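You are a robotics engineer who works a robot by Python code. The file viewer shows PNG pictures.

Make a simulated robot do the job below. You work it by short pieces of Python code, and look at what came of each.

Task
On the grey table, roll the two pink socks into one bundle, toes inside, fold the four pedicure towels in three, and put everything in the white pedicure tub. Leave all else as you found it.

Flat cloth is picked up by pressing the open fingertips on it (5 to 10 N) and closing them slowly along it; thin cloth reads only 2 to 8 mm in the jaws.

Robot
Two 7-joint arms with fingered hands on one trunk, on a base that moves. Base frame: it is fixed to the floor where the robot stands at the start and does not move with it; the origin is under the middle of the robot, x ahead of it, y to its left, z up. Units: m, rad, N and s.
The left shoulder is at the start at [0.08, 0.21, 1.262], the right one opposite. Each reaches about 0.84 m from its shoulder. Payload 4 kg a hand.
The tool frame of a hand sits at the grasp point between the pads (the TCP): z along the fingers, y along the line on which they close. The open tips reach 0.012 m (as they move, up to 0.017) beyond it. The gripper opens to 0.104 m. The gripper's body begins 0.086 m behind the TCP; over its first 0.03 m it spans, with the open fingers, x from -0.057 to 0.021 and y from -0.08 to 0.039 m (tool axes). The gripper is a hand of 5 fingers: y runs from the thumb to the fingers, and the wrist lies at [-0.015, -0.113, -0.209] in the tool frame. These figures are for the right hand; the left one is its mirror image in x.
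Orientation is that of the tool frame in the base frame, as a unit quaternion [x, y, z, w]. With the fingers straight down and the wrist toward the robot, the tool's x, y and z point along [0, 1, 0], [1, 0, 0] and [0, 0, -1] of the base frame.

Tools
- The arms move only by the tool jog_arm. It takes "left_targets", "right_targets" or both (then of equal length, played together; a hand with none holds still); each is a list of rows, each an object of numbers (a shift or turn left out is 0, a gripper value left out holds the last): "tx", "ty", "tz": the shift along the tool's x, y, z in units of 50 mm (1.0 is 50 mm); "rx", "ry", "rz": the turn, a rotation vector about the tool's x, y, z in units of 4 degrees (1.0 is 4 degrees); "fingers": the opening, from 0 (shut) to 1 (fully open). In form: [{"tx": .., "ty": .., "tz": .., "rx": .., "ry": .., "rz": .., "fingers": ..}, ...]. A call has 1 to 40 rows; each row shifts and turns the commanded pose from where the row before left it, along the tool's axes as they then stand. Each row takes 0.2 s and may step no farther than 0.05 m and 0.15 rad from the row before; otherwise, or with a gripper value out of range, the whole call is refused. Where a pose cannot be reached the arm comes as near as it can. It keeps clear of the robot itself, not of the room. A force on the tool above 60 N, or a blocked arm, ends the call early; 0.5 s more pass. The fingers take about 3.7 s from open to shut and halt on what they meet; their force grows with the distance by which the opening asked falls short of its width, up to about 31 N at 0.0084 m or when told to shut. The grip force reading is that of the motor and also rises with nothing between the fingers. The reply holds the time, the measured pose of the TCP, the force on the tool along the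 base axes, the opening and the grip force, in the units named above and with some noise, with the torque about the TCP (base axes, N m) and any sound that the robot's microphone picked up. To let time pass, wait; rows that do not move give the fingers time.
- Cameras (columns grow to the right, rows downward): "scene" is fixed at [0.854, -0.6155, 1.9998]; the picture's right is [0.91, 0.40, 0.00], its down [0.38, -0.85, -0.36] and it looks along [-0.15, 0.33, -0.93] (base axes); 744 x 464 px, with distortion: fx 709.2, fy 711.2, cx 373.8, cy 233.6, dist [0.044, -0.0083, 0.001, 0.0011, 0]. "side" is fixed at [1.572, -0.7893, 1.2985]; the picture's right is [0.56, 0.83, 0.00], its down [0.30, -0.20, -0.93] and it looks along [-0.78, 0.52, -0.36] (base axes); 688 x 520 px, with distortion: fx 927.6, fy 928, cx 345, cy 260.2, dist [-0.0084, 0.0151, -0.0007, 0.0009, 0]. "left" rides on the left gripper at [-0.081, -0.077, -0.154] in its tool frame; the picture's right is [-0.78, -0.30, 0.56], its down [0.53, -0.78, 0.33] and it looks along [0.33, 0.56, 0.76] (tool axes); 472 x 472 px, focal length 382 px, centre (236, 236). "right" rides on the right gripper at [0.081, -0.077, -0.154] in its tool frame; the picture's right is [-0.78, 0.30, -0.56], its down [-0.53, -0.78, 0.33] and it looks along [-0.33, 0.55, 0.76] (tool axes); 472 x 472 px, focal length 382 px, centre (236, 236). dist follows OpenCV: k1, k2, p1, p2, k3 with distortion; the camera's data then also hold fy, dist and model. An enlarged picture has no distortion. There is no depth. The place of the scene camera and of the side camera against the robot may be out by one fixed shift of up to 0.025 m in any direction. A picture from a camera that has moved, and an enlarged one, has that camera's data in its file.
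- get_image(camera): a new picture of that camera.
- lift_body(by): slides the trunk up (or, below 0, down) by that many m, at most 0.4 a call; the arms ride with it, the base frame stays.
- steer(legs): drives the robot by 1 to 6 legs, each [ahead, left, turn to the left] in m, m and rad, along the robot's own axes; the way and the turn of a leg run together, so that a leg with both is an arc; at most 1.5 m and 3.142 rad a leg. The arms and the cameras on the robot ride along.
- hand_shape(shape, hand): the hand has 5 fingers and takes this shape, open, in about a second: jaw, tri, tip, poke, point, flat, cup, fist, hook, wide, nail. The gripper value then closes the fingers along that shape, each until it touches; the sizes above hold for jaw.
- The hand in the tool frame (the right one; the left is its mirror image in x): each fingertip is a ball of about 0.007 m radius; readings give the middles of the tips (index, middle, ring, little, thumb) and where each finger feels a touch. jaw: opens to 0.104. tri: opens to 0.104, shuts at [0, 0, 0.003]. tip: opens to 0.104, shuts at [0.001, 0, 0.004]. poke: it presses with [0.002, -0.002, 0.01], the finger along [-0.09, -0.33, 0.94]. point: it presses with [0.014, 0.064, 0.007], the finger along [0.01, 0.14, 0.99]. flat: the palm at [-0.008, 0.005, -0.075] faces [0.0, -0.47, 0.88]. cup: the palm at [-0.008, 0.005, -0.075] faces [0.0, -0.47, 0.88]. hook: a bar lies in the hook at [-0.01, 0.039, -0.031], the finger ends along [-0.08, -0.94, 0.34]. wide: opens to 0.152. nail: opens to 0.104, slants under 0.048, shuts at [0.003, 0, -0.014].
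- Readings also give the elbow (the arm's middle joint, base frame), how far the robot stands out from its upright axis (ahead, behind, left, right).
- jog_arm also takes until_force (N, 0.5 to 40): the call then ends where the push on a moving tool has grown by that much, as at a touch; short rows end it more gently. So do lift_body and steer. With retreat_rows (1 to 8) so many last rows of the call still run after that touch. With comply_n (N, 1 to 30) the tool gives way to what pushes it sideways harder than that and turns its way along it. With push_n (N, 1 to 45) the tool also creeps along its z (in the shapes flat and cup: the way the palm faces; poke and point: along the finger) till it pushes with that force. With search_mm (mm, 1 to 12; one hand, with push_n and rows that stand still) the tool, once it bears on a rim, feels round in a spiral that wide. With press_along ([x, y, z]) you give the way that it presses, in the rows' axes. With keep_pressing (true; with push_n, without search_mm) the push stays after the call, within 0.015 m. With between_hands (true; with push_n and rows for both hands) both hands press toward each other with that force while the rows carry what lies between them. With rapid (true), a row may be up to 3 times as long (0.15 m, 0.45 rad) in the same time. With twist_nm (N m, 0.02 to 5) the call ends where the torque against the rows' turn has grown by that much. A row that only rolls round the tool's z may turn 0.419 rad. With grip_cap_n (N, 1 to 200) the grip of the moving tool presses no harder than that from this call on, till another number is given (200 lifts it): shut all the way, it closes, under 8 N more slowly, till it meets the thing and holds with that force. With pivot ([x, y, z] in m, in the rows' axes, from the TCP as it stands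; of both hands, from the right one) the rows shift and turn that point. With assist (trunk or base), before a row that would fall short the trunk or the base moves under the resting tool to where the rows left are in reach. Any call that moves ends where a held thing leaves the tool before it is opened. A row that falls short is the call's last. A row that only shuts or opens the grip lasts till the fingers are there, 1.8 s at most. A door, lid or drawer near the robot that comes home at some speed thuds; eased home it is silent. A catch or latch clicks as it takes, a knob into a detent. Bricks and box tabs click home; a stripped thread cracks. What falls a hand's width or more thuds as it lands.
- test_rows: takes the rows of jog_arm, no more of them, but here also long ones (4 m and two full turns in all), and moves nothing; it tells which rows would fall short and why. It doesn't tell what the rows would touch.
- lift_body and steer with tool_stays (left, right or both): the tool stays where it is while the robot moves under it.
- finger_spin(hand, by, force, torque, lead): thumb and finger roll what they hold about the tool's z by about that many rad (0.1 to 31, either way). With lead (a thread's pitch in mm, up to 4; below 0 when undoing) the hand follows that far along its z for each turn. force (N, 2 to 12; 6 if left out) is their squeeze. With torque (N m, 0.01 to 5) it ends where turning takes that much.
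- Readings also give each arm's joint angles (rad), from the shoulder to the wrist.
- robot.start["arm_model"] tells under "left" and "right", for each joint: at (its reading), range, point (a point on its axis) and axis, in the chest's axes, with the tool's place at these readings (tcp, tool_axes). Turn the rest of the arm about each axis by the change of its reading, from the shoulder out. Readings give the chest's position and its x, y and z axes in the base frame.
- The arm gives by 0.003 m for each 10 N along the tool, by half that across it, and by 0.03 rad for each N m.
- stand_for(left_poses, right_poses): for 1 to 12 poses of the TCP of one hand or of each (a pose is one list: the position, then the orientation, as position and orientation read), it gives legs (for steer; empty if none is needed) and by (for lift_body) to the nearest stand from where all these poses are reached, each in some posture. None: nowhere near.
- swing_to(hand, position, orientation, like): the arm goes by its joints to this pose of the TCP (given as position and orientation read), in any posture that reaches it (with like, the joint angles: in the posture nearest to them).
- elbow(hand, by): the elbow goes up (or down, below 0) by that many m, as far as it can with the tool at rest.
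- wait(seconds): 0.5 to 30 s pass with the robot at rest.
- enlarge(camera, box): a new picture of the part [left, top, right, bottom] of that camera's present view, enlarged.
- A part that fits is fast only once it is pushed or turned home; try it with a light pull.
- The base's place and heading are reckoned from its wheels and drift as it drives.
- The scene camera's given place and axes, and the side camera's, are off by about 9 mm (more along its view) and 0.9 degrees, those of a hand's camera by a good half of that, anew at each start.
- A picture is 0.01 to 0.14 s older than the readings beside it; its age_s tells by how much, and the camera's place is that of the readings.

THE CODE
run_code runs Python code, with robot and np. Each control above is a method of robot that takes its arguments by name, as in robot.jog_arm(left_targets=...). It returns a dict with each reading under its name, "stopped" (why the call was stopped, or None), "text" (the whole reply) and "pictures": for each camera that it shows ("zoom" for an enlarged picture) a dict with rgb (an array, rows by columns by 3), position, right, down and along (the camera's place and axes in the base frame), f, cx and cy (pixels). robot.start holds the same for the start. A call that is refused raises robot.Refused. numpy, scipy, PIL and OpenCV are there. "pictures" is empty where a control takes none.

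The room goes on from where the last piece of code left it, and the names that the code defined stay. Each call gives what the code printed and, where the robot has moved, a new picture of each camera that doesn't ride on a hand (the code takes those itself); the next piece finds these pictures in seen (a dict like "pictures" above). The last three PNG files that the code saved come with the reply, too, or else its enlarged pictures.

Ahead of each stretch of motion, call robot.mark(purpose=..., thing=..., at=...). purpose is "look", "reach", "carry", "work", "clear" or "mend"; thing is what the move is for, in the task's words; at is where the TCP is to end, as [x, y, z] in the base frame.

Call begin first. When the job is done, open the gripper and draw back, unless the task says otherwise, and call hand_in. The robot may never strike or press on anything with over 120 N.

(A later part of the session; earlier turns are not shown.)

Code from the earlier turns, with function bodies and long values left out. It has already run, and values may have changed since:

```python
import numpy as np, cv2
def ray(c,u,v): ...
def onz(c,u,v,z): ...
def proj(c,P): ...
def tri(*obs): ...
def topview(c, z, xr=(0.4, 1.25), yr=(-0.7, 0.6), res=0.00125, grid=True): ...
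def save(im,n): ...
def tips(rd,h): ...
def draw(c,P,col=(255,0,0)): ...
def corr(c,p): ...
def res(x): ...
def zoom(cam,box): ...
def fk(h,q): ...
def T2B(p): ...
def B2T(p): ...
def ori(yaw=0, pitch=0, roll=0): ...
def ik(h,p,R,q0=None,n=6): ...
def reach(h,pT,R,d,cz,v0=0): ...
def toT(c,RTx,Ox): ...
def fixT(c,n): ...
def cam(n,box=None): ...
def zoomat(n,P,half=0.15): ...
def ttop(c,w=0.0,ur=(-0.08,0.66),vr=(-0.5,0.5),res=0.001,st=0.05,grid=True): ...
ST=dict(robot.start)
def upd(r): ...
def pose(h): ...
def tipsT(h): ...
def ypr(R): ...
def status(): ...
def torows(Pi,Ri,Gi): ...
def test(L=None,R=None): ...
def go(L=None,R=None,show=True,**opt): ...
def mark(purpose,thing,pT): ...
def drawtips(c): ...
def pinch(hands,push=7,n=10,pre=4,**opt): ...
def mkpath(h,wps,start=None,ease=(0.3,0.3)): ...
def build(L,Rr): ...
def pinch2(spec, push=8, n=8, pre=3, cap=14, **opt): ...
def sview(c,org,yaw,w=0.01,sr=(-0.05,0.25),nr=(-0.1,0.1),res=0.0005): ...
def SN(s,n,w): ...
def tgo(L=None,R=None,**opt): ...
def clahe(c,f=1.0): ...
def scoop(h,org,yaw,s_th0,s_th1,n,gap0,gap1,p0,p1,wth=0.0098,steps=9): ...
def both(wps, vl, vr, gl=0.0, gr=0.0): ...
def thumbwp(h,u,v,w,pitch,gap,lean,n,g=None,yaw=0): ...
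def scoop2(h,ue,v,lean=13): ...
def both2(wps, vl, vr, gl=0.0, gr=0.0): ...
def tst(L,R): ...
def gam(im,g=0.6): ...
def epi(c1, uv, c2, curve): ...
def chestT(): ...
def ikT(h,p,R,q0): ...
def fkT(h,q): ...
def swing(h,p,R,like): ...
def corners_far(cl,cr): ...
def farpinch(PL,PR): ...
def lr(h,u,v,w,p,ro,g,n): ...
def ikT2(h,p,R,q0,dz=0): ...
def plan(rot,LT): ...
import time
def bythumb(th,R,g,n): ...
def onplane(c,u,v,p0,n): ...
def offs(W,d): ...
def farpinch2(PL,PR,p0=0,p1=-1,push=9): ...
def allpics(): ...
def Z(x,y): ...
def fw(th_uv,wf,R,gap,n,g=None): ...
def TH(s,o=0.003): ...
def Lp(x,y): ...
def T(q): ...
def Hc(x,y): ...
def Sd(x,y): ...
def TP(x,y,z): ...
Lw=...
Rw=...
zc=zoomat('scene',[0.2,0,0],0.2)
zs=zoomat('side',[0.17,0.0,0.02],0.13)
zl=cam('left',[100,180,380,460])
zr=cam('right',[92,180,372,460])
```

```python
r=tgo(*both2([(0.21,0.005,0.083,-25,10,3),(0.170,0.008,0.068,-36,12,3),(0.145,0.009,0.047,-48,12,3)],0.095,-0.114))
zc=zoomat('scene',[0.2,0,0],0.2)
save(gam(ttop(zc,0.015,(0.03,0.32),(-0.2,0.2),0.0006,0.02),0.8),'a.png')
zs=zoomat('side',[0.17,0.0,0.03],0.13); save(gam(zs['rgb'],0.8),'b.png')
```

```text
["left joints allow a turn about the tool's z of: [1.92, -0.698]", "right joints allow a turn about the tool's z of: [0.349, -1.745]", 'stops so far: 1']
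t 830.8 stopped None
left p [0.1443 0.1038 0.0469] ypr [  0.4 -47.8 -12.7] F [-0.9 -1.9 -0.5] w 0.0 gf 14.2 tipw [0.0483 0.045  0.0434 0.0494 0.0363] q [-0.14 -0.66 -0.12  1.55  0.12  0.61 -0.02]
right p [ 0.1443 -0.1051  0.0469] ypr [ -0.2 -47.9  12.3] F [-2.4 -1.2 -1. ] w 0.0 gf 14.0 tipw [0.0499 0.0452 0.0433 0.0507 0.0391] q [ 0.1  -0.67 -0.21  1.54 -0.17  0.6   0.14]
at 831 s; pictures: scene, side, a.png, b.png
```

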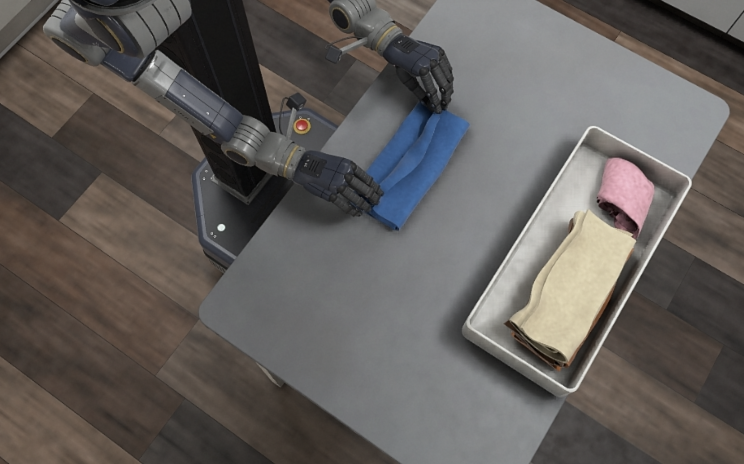

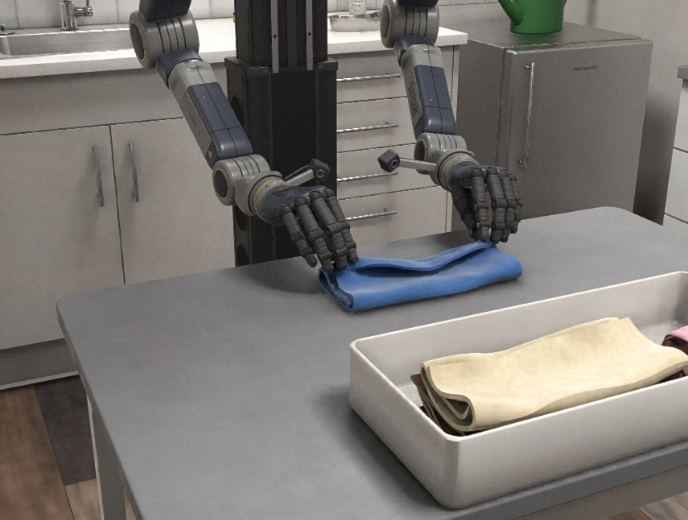

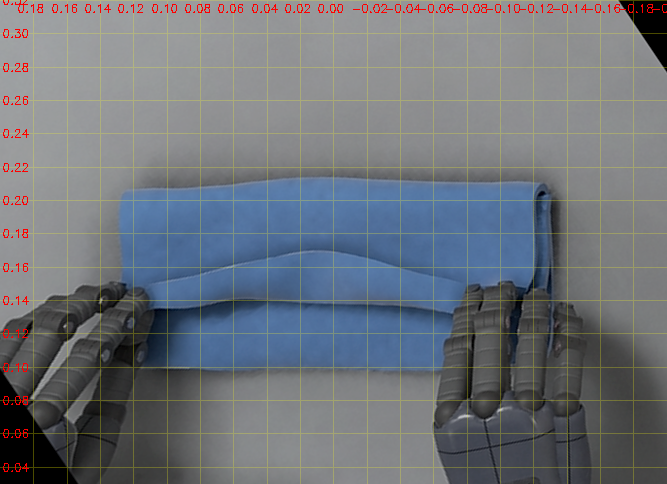

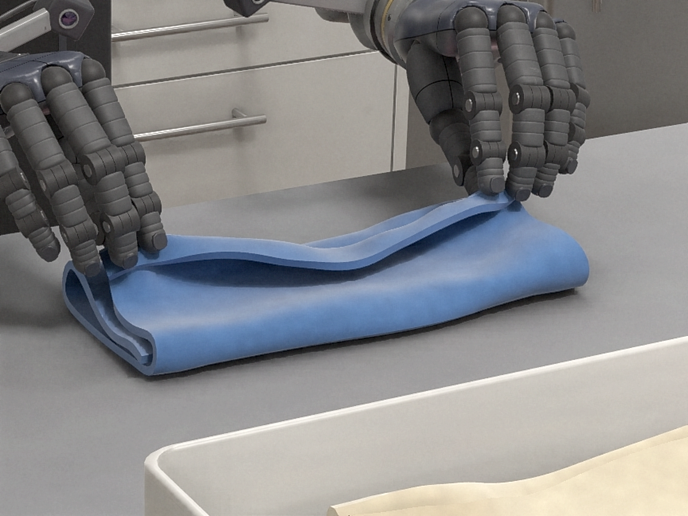

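```python
mark('clear','blue pedicure towel',[0.095,0.075,0.057])
Lw=[lr('left',0.135,0.107,0.041,-52,12,0.,2),lr('left',0.131,0.107,0.047,-52,12,0.28,4),lr('left',0.095,0.092,0.057,-46,12,0.45,4)]
Rw=[lr('right',0.135,-0.108,0.041,-52,12,0.,2),lr('right',0.131,-0.108,0.047,-52,12,0.28,4),lr('right',0.095,-0.096,0.057,-46,12,0.45,4)]
r=tgo(Lw,Rw)
zc=zoomat('scene',[0.2,0,0],0.2)
save(gam(ttop(zc,0.015,(0.03,0.32),(-0.2,0.2),0.0006,0.02),0.8),'a.png')
zs=zoomat('side',[0.17,0.0,0.03],0.13); save(gam(zs['rgb'],0.8),'b.png')
zl=cam('left'); zr=cam('right'); save(gam(np.hstack([zl['rgb'],zr['rgb']]),0.7),'c.png')
```

```text
["left joints allow a turn about the tool's z of: [1.92, -0.698]", "right joints allow a turn about the tool's z of: [0.349, -1.92]", 'stops so far: 1']
t 834.0 stopped None
left p [0.0953 0.0924 0.0564] ypr [ -0.5 -46.1 -11.6] F [-1.  -0.7 -0.7] w 0.0459 gf 0.0 tipw [0.0763 0.0751 0.0752 0.0813 0.031 ] q [-0.11 -0.81 -0.18  1.63  0.14  0.65 -0.1 ]
right p [ 0.0945 -0.0954  0.0578] ypr [ -0.2 -46.   12.3] F [-3.4 -1.5 -1.3] w 0.0469 gf 0.0 tipw [0.0776 0.0759 0.0756 0.0824 0.0335] q [ 0.11 -0.84 -0.23  1.63 -0.17  0.64  0.1 ]
at 834 s; pictures: scene, side, a.png, b.png, c.png
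```

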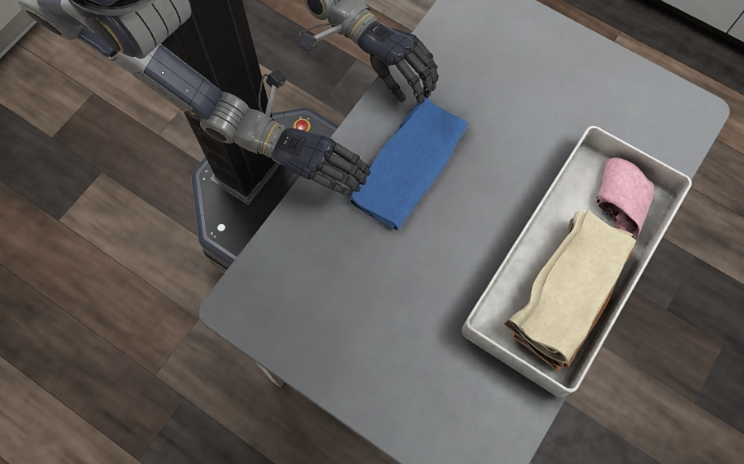

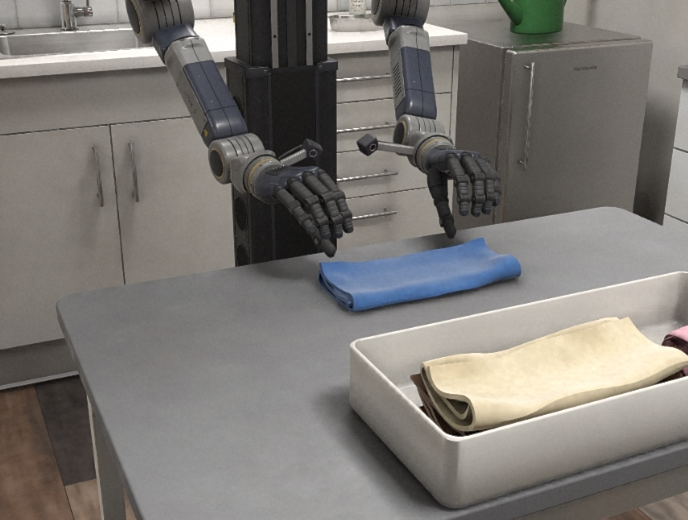

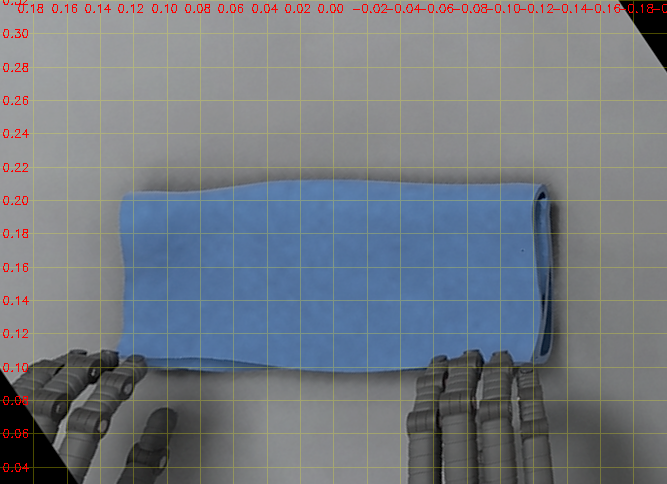

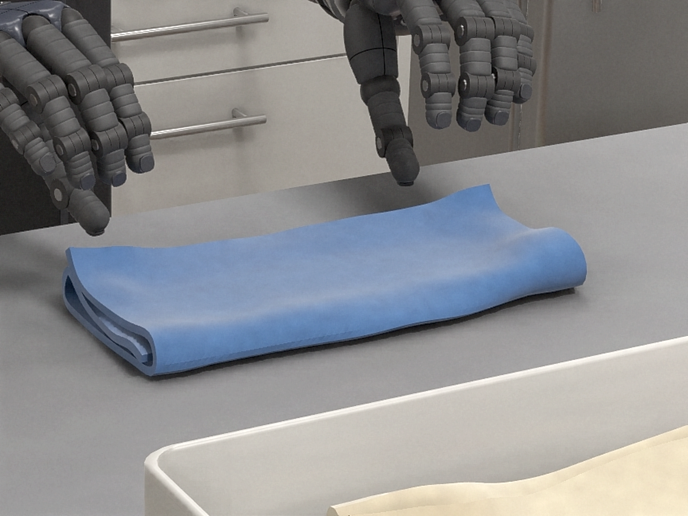

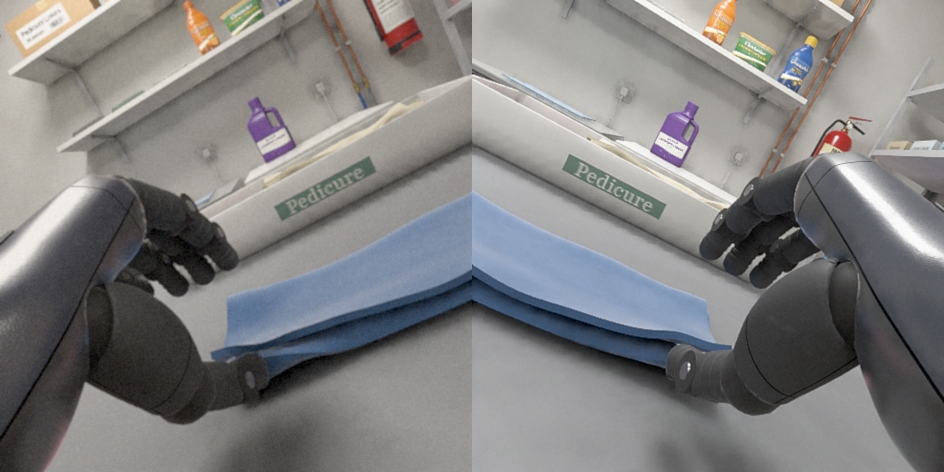

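```python
z1=zoomat('side',[0.51,-0.17,0.05],0.06); z2=zoomat('scene',[0.51,-0.17,0.05],0.07)
save(gam(z1['rgb'],0.8),'a.png'); save(gam(z2['rgb'],0.8),'b.png')
z3=zoomat('side',[0.51,0.07,0.05],0.07); z4=zoomat('scene',[0.51,0.07,0.05],0.08)
save(gam(np.hstack([z3['rgb'][:462],z4['rgb'][:462]]),0.8),'c.png')
```

```text
at 834 s; pictures: a.png, b.png, c.png
```

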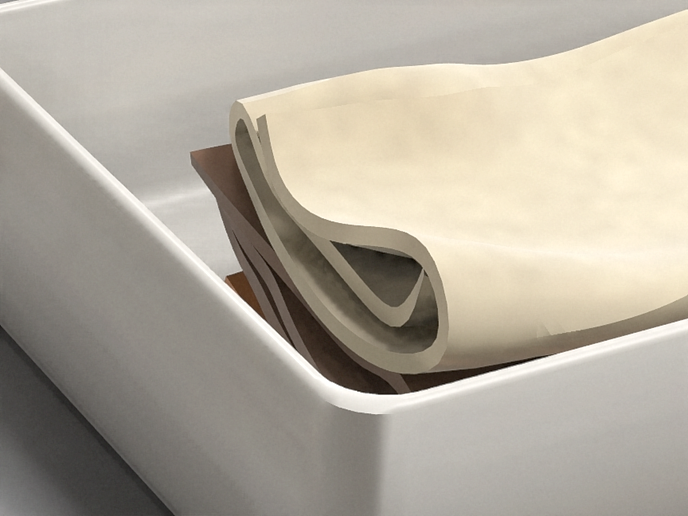

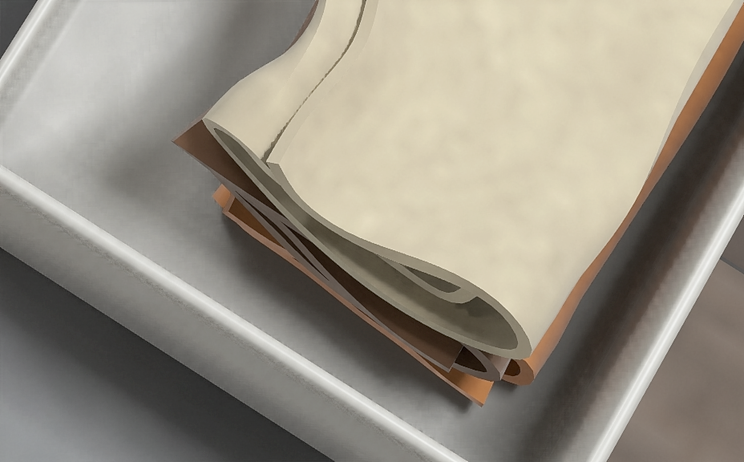

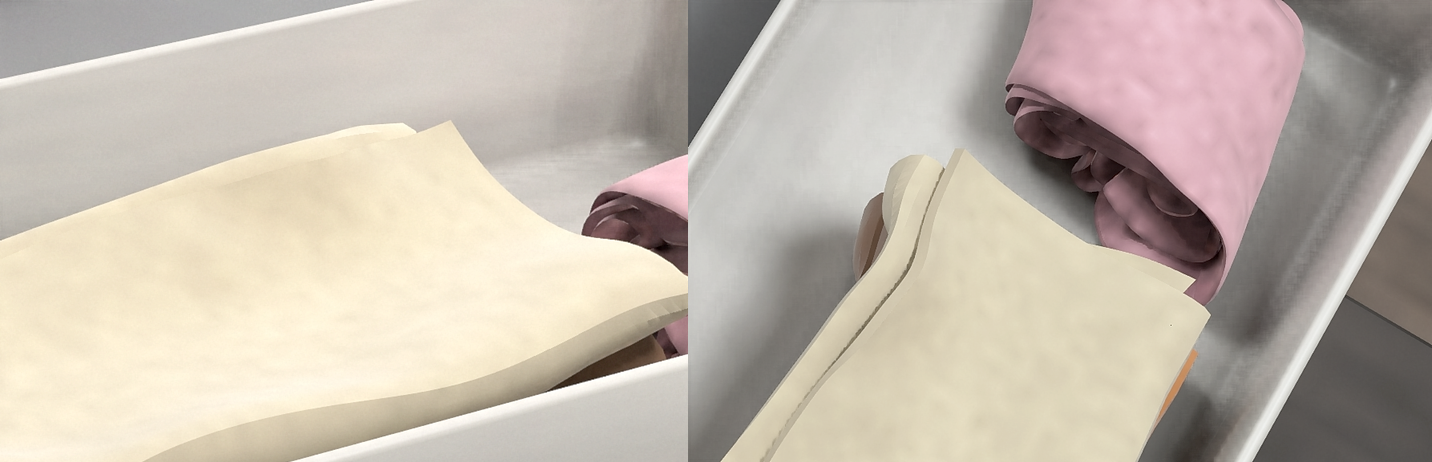

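```python
print('top corner R',tri((z1,266,115),(z2,278,163)))
print('near crease R',tri((z1,238,100),(z2,205,118)))
top=[(278,163),(290,190),(320,218),(370,245),(420,262),(470,283),(505,310),(527,340)]
for uv in [(285,185),(320,218),(370,228),(410,235),(440,270)]: print(epi(z1,uv,z2,top))
print('brown corner',tri((z1,191,153),(z2,173,141)))
print('top corner L',tri((z3,451,121),(z4,962-688,149)))
topL=[(x-688,y) for x,y in [(962,149),(1000,182),(1050,220),(1100,247),(1160,275),(1208,312)]]
for uv in [(490,175),(540,218),(600,238),(660,255)]: print(epi(z3,uv,z4,topL))
print('rim',epi(z1,(150,220),z2,[(0,170),(200,305),(440,462)]))
```

```text
top corner R (array([ 0.4756, -0.1734,  0.0714]), [0.0007, 0.0007])
near crease R (array([ 0.4526, -0.1694,  0.0629]), [0.0022, 0.0022])
(array([ 0.496, -0.179,  0.065]), 0.0)
(array([ 0.509, -0.177,  0.062]), 0.0001)
(array([ 0.526, -0.175,  0.068]), 0.0)
(array([ 0.544, -0.176,  0.076]), 0.0)
(array([ 0.55 , -0.173,  0.069]), 0.0013)
brown corner (array([ 0.4482, -0.1777,  0.0487]), [0.0006, 0.0006])
top corner L (array([0.4674, 0.0678, 0.0711]), [0.0006, 0.0006])
(array([0.484, 0.068, 0.063]), 0.0001)
(array([0.505, 0.067, 0.06 ]), 0.0001)
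(array([0.527, 0.066, 0.065]), 0.0)
(array([0.55 , 0.062, 0.072]), 0.0)
rim (array([ 0.514, -0.223,  0.075]), 0.0002)
at 834 s; pictures: none, as the robot has not moved
```

```python
mark('reach','blue pedicure towel',[0.13,0.075,0.02])
WL=scoop2('left',0.101,0.075); WR=scoop2('right',0.101,-0.08)
r=tgo(WL,WR,grip_cap_n=14)
print(ST['left_fingertips'],ST['right_fingertips'])
zl=cam('left',[100,180,380,460]); zr=cam('right',[92,180,372,460]); save(gam(np.hstack([zl['rgb'],zr['rgb']]),0.6),'c.png')
zs=zoomat('side',[0.17,0.0,0.03],0.13); save(gam(zs['rgb'],0.8),'b.png')
```

```text
['left_mean force: [-1.38, -2.54, 0.81]', 'right_mean force: [-2.92, 0.76, -0.44]', "left joints allow a turn about the tool's z of: [1.745, -0.524]", "right joints allow a turn about the tool's z of: [0.349, -1.745]", 'stops so far: 1']
t 838.1 stopped None
left p [0.1307 0.0751 0.0224] ypr [ -0.1 -42.1 -12.9] F [-1.  -2.7  0.7] w 0.0129 gf 14.5 tipw [0.0303 0.0276 0.0231 0.0323 0.0191] q [-0.07 -0.66 -0.22  1.53  0.17  0.52 -0.1 ]
right p [ 0.1307 -0.0809  0.0212] ypr [  0.1 -41.8  12.4] F [-3.5  0.1 -0.9] w 0.015 gf 14.0 tipw [0.0277 0.0263 0.0225 0.0304 0.018 ] q [ 0.17 -0.69 -0.3   1.52 -0.16  0.52  0.09]
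[[-0.0065, 0.0146, 0.004], [0.0123, 0.0144, 0.0033], [0.0282, 0.0089, 0.0008], [0.0435, 0.0115, -0.013], [-0.002, -0.0047, 0.0006]] [[0.0057, 0.0122, 0.0034], [-0.0108, 0.0133, 0.0027], [-0.0287, 0.0099, 0.0009], [-0.0421, 0.0118, -0.0111], [0.0023, -0.006, -0.0006]]
at 838 s; pictures: scene, side, c.png, b.png
```

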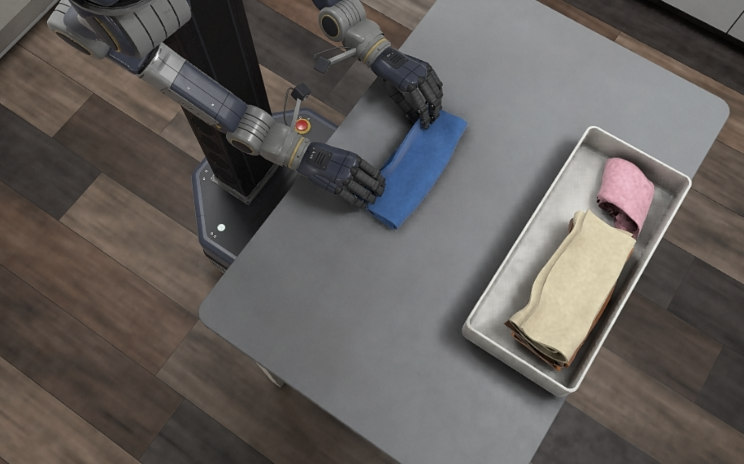

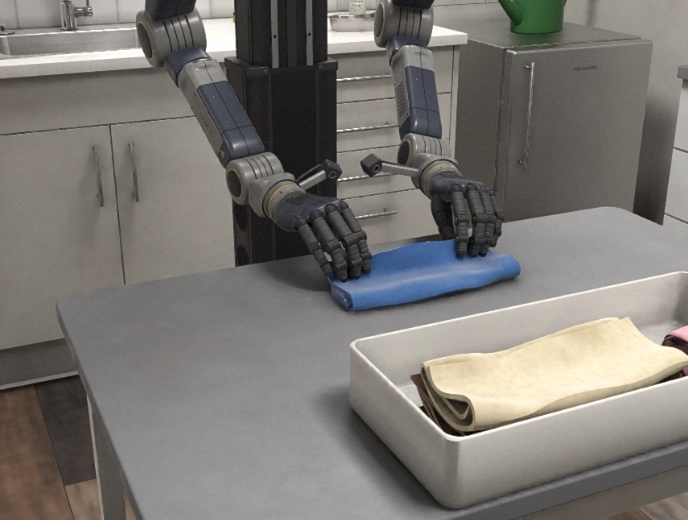

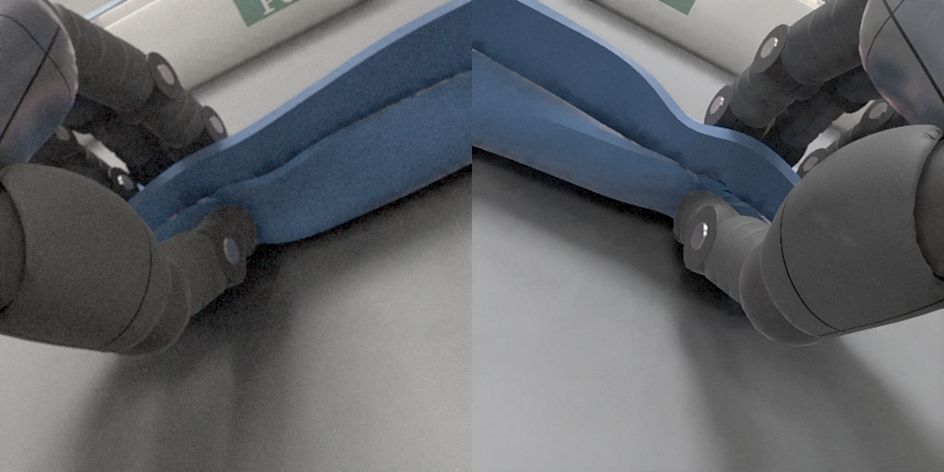

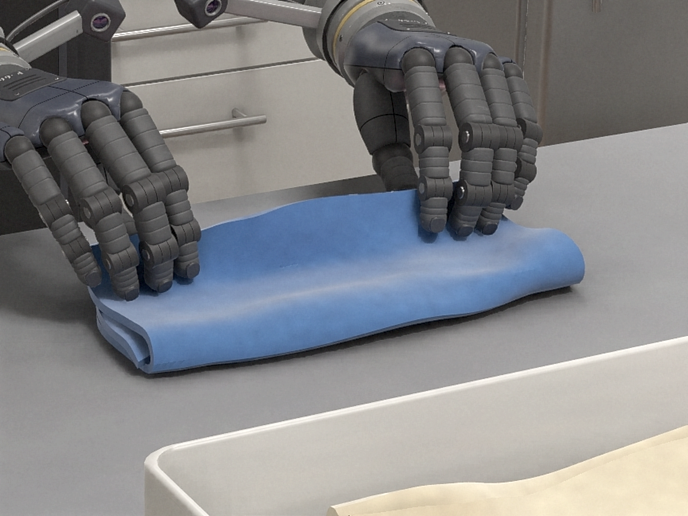

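```python
mark('carry','blue pedicure towel',[0.457,0.02,0.086])
r=tgo(*both2([(0.146,0,0.065,-26,13,4)],0.075,-0.08))
print(ST['left_fingertips'],ST['right_fingertips'])
zl=cam('left',[100,180,380,460]); zr=cam('right',[92,180,372,460]); save(gam(np.hstack([zl['rgb'],zr['rgb']]),0.55),'c.png')
zs=zoomat('side',[0.17,0.0,0.04],0.13); save(gam(zs['rgb'],0.8),'b.png')
```

```text
["left joints allow a turn about the tool's z of: [1.222, -0.175]", "right joints allow a turn about the tool's z of: [0.175, -1.222]", 'stops so far: 1']
t 839.3 stopped None
left p [0.1467 0.075  0.0647] ypr [  0.2 -25.8 -13.1] F [-0.1 -1.1 -0.5] w 0.0116 gf 13.8 tipw [0.0685 0.0658 0.0622 0.0712 0.0619] q [ 0.15 -0.71 -0.3   1.91  0.18 -0.12 -0.17]
right p [ 0.146  -0.0803  0.0652] ypr [ -0.  -26.2  13.4] F [-1.2 -0.4  0. ] w 0.0136 gf 14.3 tipw [0.0688 0.0654 0.0627 0.0713 0.0617] q [ 0.14 -0.7  -0.34  1.9  -0.14 -0.11  0.14]
[[-0.0069, 0.0142, 0.0043], [0.0107, 0.0128, 0.0026], [0.0284, 0.0087, 0.0005], [0.0426, 0.0099, -0.0125], [-0.0014, -0.0049, 0.001]] [[0.0057, 0.0122, 0.0034], [-0.0115, 0.0122, 0.0032], [-0.0274, 0.0098, 0.0013], [-0.0421, 0.0118, -0.0111], [0.0018, -0.0064, 0.0012]]
at 839 s; pictures: scene, side, c.png, b.png
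```

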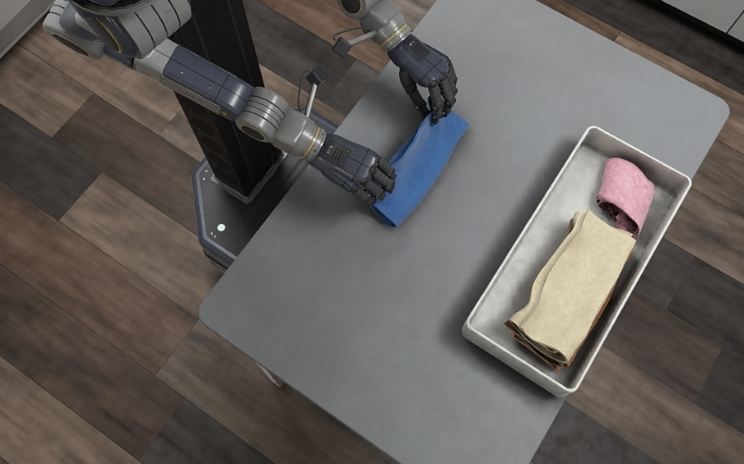

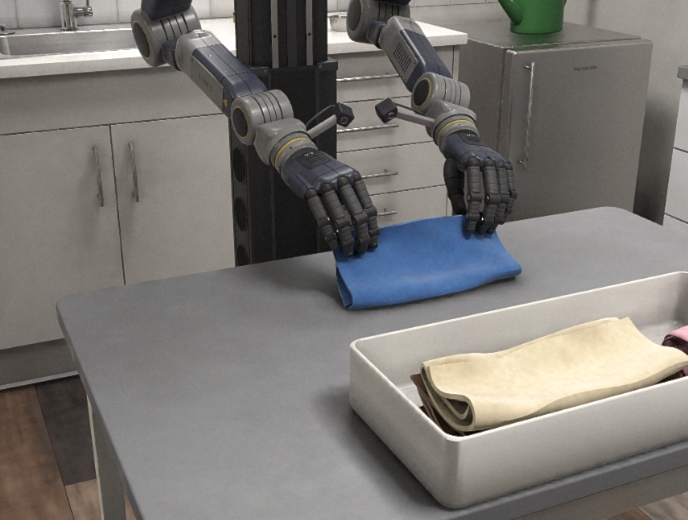

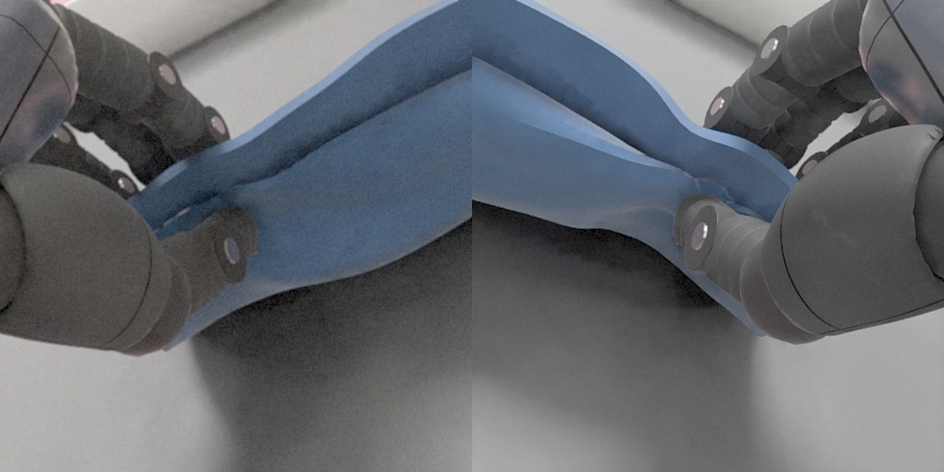

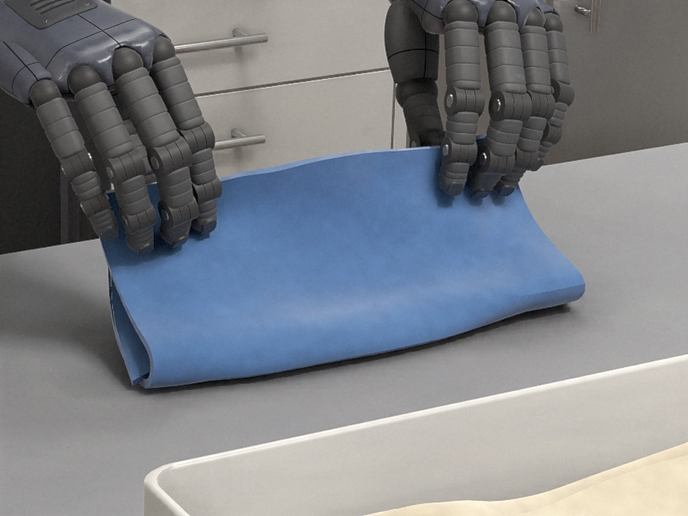

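```python
r=tgo(*both2([(0.175,-0.008,0.128,-12,13,4),(0.28,-0.027,0.185,-12,13,4),(0.42,-0.048,0.198,-20,13,5),(0.505,-0.055,0.180,-27,13,4),(0.518,-0.055,0.160,-28,13,2)],0.075,-0.08))
zt=zoomat('scene',[0.49,-0.03,0.09],0.2); zst=zoomat('side',[0.51,-0.05,0.10],0.16)
save(gam(zt['rgb'],0.8),'a.png'); save(gam(zst['rgb'],0.8),'b.png')
zl=cam('left'); zr=cam('right'); save(gam(np.hstack([zl['rgb'],zr['rgb']]),0.6),'c.png')
```

```text
["left joints allow a turn about the tool's z of: [0.349, -1.571]", "right joints allow a turn about the tool's z of: [2.094, -1.571]", 'stops so far: 1']
t 844.8 stopped None
left p [0.518  0.0207 0.1605] ypr [  0.2 -27.8 -12.8] F [-1.1 -1.5  1. ] w 0.0095 gf 14.1 tipw [0.1649 0.1604 0.1578 0.1676 0.1576] q [ 0.06  0.69 -0.62  1.03 -0.12 -0.54  0.77]
right p [ 0.5192 -0.1353  0.1593] ypr [  0.2 -27.7  12.8] F [-3.8  0.5 -0.6] w 0.0088 gf 14.1 tipw [0.1621 0.1582 0.1555 0.1649 0.1555] q [ 0.21  0.62 -0.46  1.1   0.26 -0.51  0.22]
at 845 s; pictures: scene, side, a.png, b.png, c.png
```

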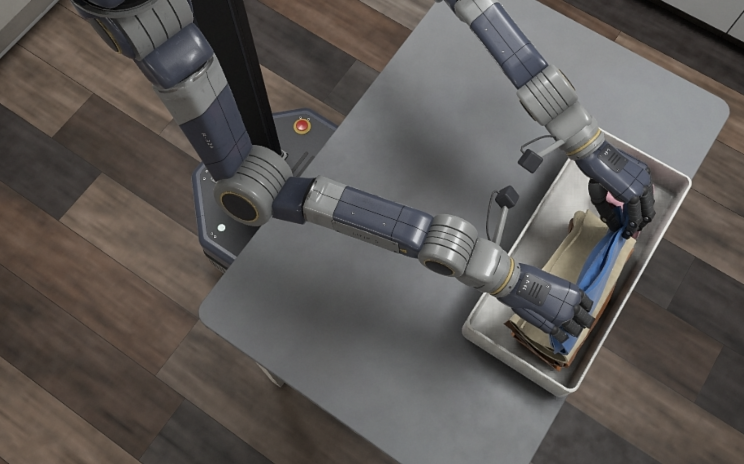

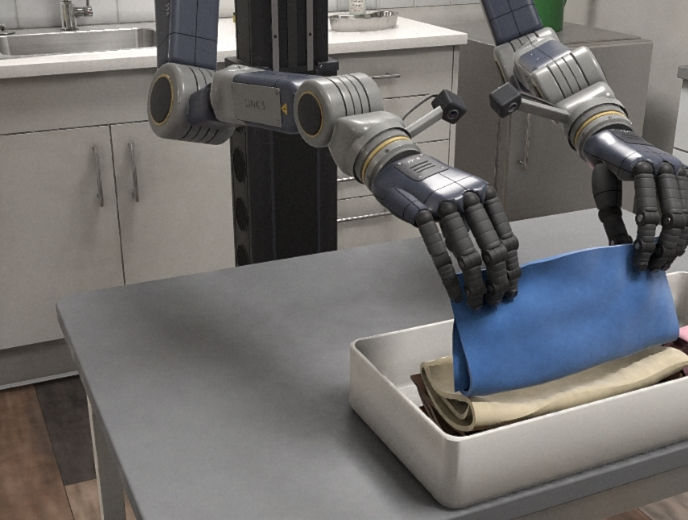

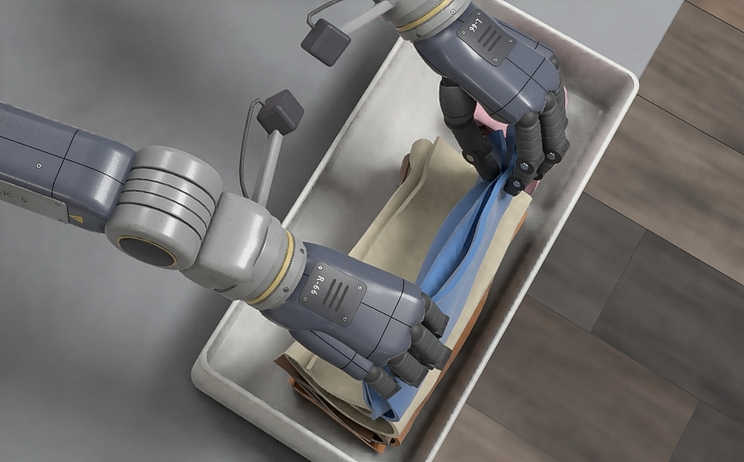

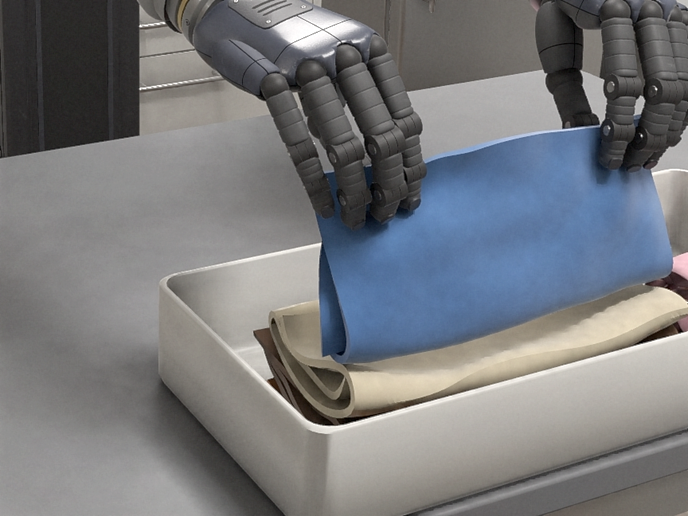

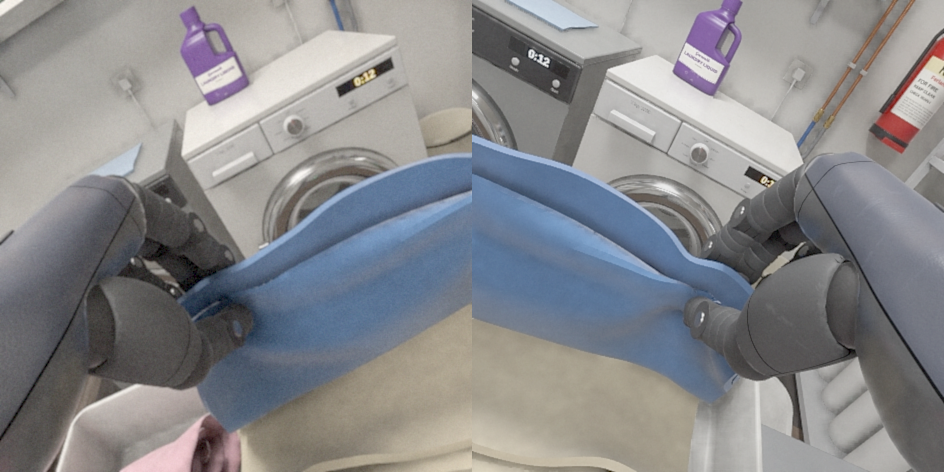

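```python
print(tri((zt,396,419),(zst,342,360)))
r=tgo(*both([(0.517,0.144,-28,13,2),(0.492,0.124,-27,13,3),(0.461,0.088,-26,13,4)],0.02,-0.135))
zt=zoomat('scene',[0.49,-0.03,0.07],0.2); zst=zoomat('side',[0.51,-0.05,0.08],0.16)
save(gam(ttop(zt,0.075,(0.36,0.63),(-0.26,0.25),0.0006,0.02),0.8),'a.png'); save(gam(zst['rgb'],0.8),'b.png')
zl=cam('left'); zr=cam('right'); save(gam(np.hstack([zl['rgb'],zr['rgb']]),0.6),'c.png')
```

```text
(array([ 0.5509, -0.1767,  0.0826]), [0.0019, 0.0019])
["left joints allow a turn about the tool's z of: [0.524, -2.094]", "right joints allow a turn about the tool's z of: [2.618, -0.349]", 'stops so far: 1']
t 847.1 stopped None
left p [0.4613 0.0202 0.0887] ypr [ -0.3 -26.3 -13.1] F [ 0.2 -1.7  1.2] w 0.0095 gf 13.7 tipw [0.0928 0.0882 0.0857 0.0955 0.0859] q [ 0.06  0.48 -0.58  1.1  -0.28 -0.45  0.82]
right p [ 0.4605 -0.1349  0.0889] ypr [ -0.2 -26.2  12.8] F [-1.7 -1.4  0.7] w 0.0088 gf 13.7 tipw [0.0914 0.0875 0.0849 0.0944 0.0853] q [ 0.24  0.4  -0.46  1.18  0.2  -0.41  0.19]
at 847 s; pictures: scene, side, a.png, b.png, c.png
```

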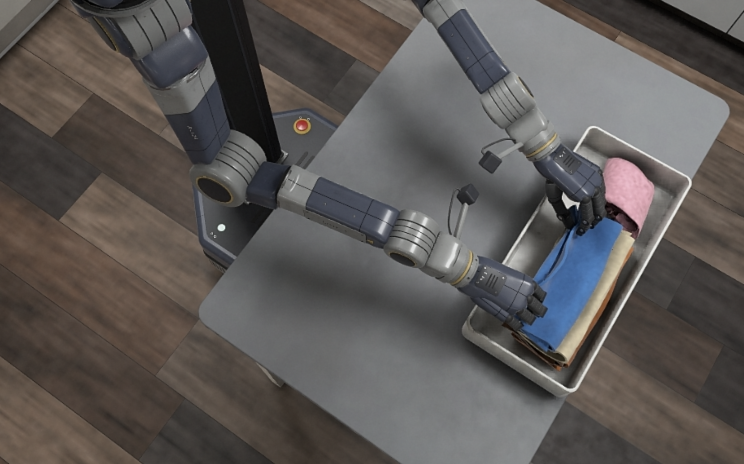

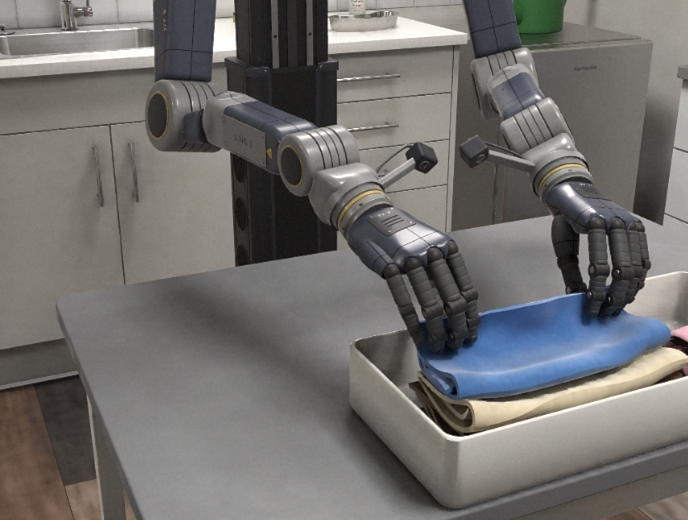

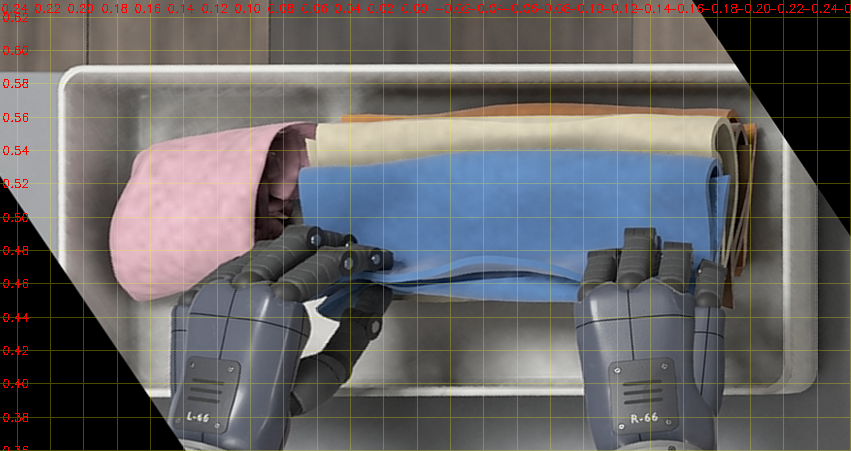

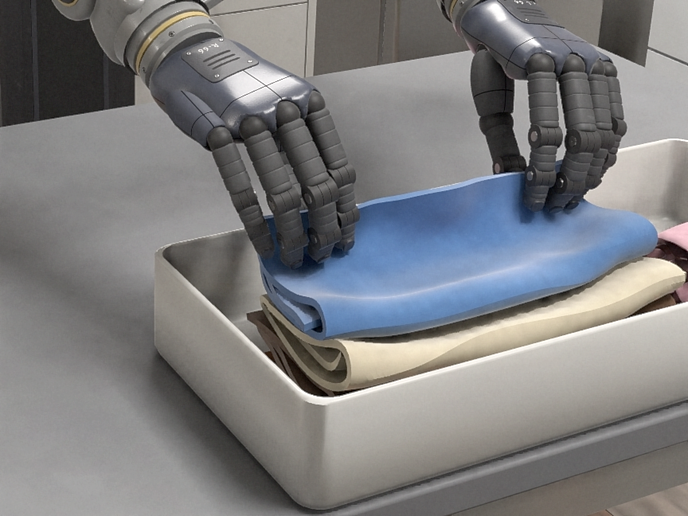

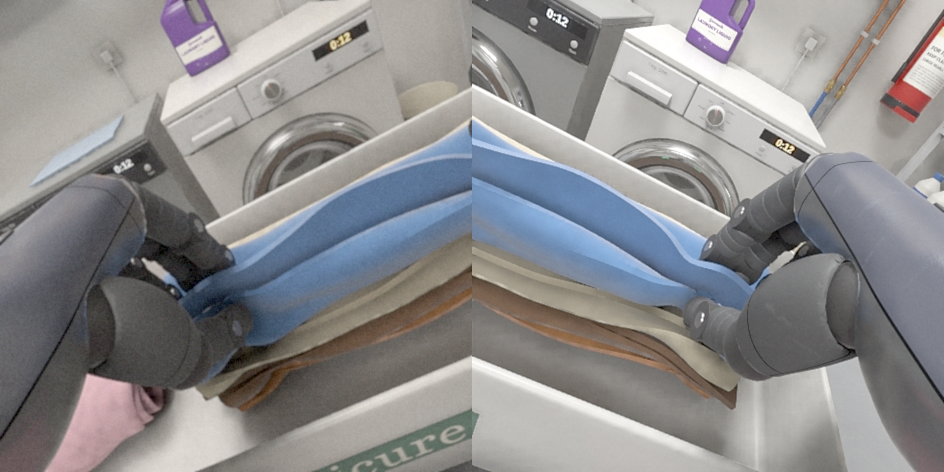

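```python
mark('clear','blue pedicure towel',[0.25,0.10,0.20])
Lw=[lr('left',0.457,0.02,0.094,-26,13,0.42,7),lr('left',0.442,0.02,0.118,-24,13,0.45,2),lr('left',0.40,0.03,0.17,-18,13,0.55,3),lr('left',0.25,0.10,0.21,-14,13,0.9,7)]
Rw=[lr('right',0.457,-0.135,0.094,-26,13,0.42,7),lr('right',0.442,-0.135,0.118,-24,13,0.45,2),lr('right',0.40,-0.14,0.17,-18,13,0.55,3),lr('right',0.25,-0.17,0.21,-14,13,0.9,7)]
r=tgo(Lw,Rw)
zt=zoomat('scene',[0.49,-0.0,0.06],0.2); zst=zoomat('side',[0.51,-0.05,0.07],0.16)
save(gam(ttop(zt,0.075,(0.36,0.63),(-0.26,0.25),0.0006,0.02),0.8),'a.png'); save(gam(zst['rgb'],0.8),'b.png')
zl=cam('left'); zr=cam('right'); save(gam(np.hstack([zl['rgb'],zr['rgb']]),0.7),'c.png')
```

```text
["left joints allow a turn about the tool's z of: [4.189, -1.047]", "right joints allow a turn about the tool's z of: [1.222, -4.014]", 'stops so far: 1']
t 852.1 stopped None
left p [0.2501 0.0993 0.2094] ypr [  0.4 -13.9 -13.3] F [-1.3 -0.3  0.8] w 0.0938 gf 0.1 tipw [0.22   0.216  0.2146 0.2281 0.1935] q [ 0.4  -0.01 -0.58  2.17  0.03 -1.25  0.24]
right p [ 0.2499 -0.1703  0.2092] ypr [  0.3 -14.3  13.2] F [-2.5 -0.5  0.1] w 0.0942 gf 0.1 tipw [0.2199 0.2169 0.2162 0.2291 0.1925] q [ 0.43 -0.02 -0.36  2.18  0.25 -1.27  0.  ]
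at 852 s; pictures: scene, side, a.png, b.png, c.png
```

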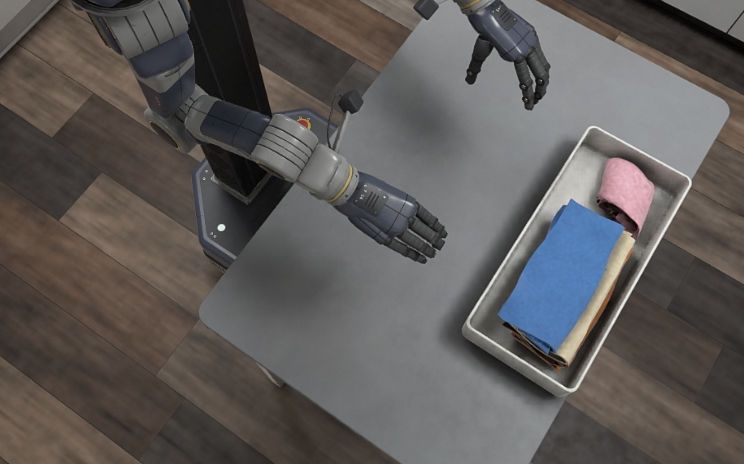

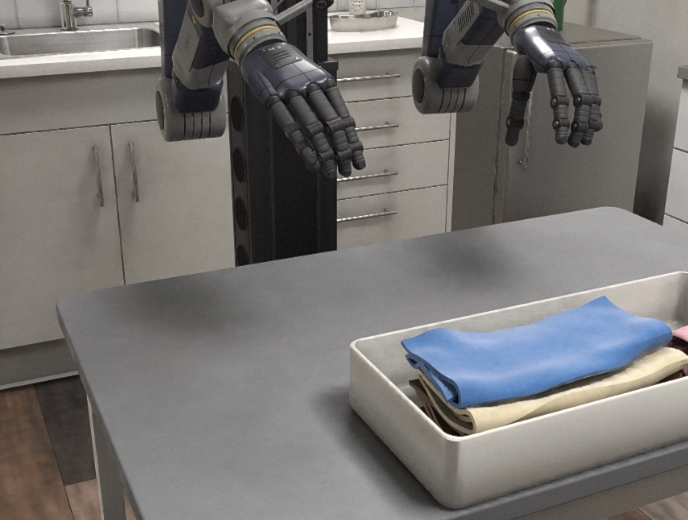

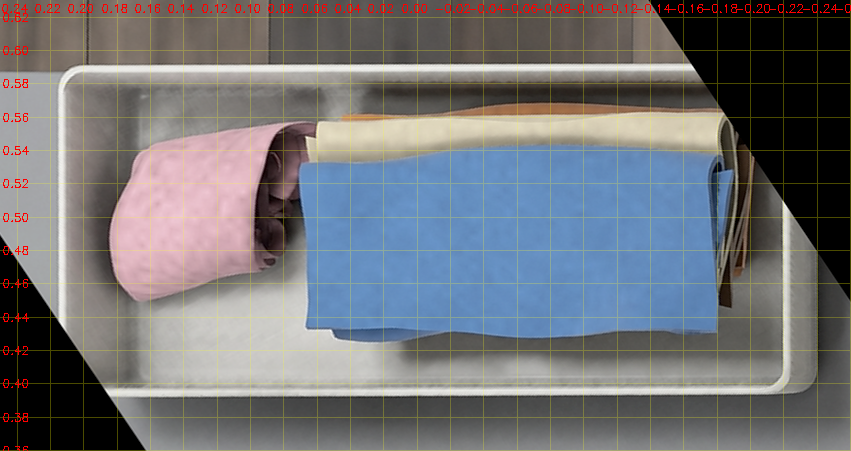

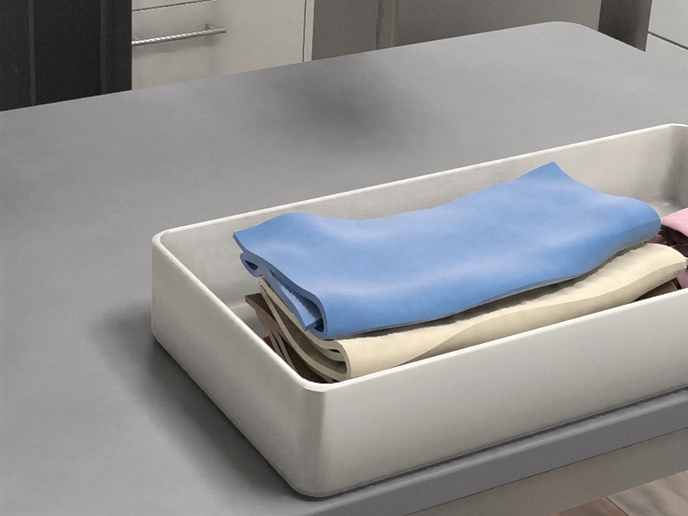

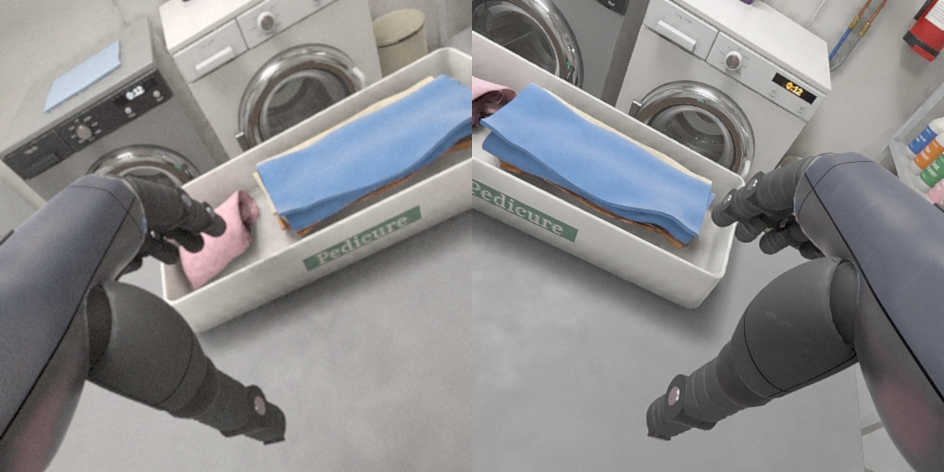

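```python
time.sleep(3)
z1=zoomat('side',[0.50,-0.17,0.06],0.06); z2=zoomat('scene',[0.50,-0.17,0.06],0.07)
save(gam(np.hstack([z1['rgb'][:462],z2['rgb'][:462]]),0.8),'a.png')
z4=zoomat('scene',[0.50,0.12,0.04],0.08); save(gam(z4['rgb'],0.8),'b.png')
sc_=cam('scene'); save(sc_['rgb'],'c.png')
```

```text
at 852 s; pictures: a.png, b.png, c.png
```

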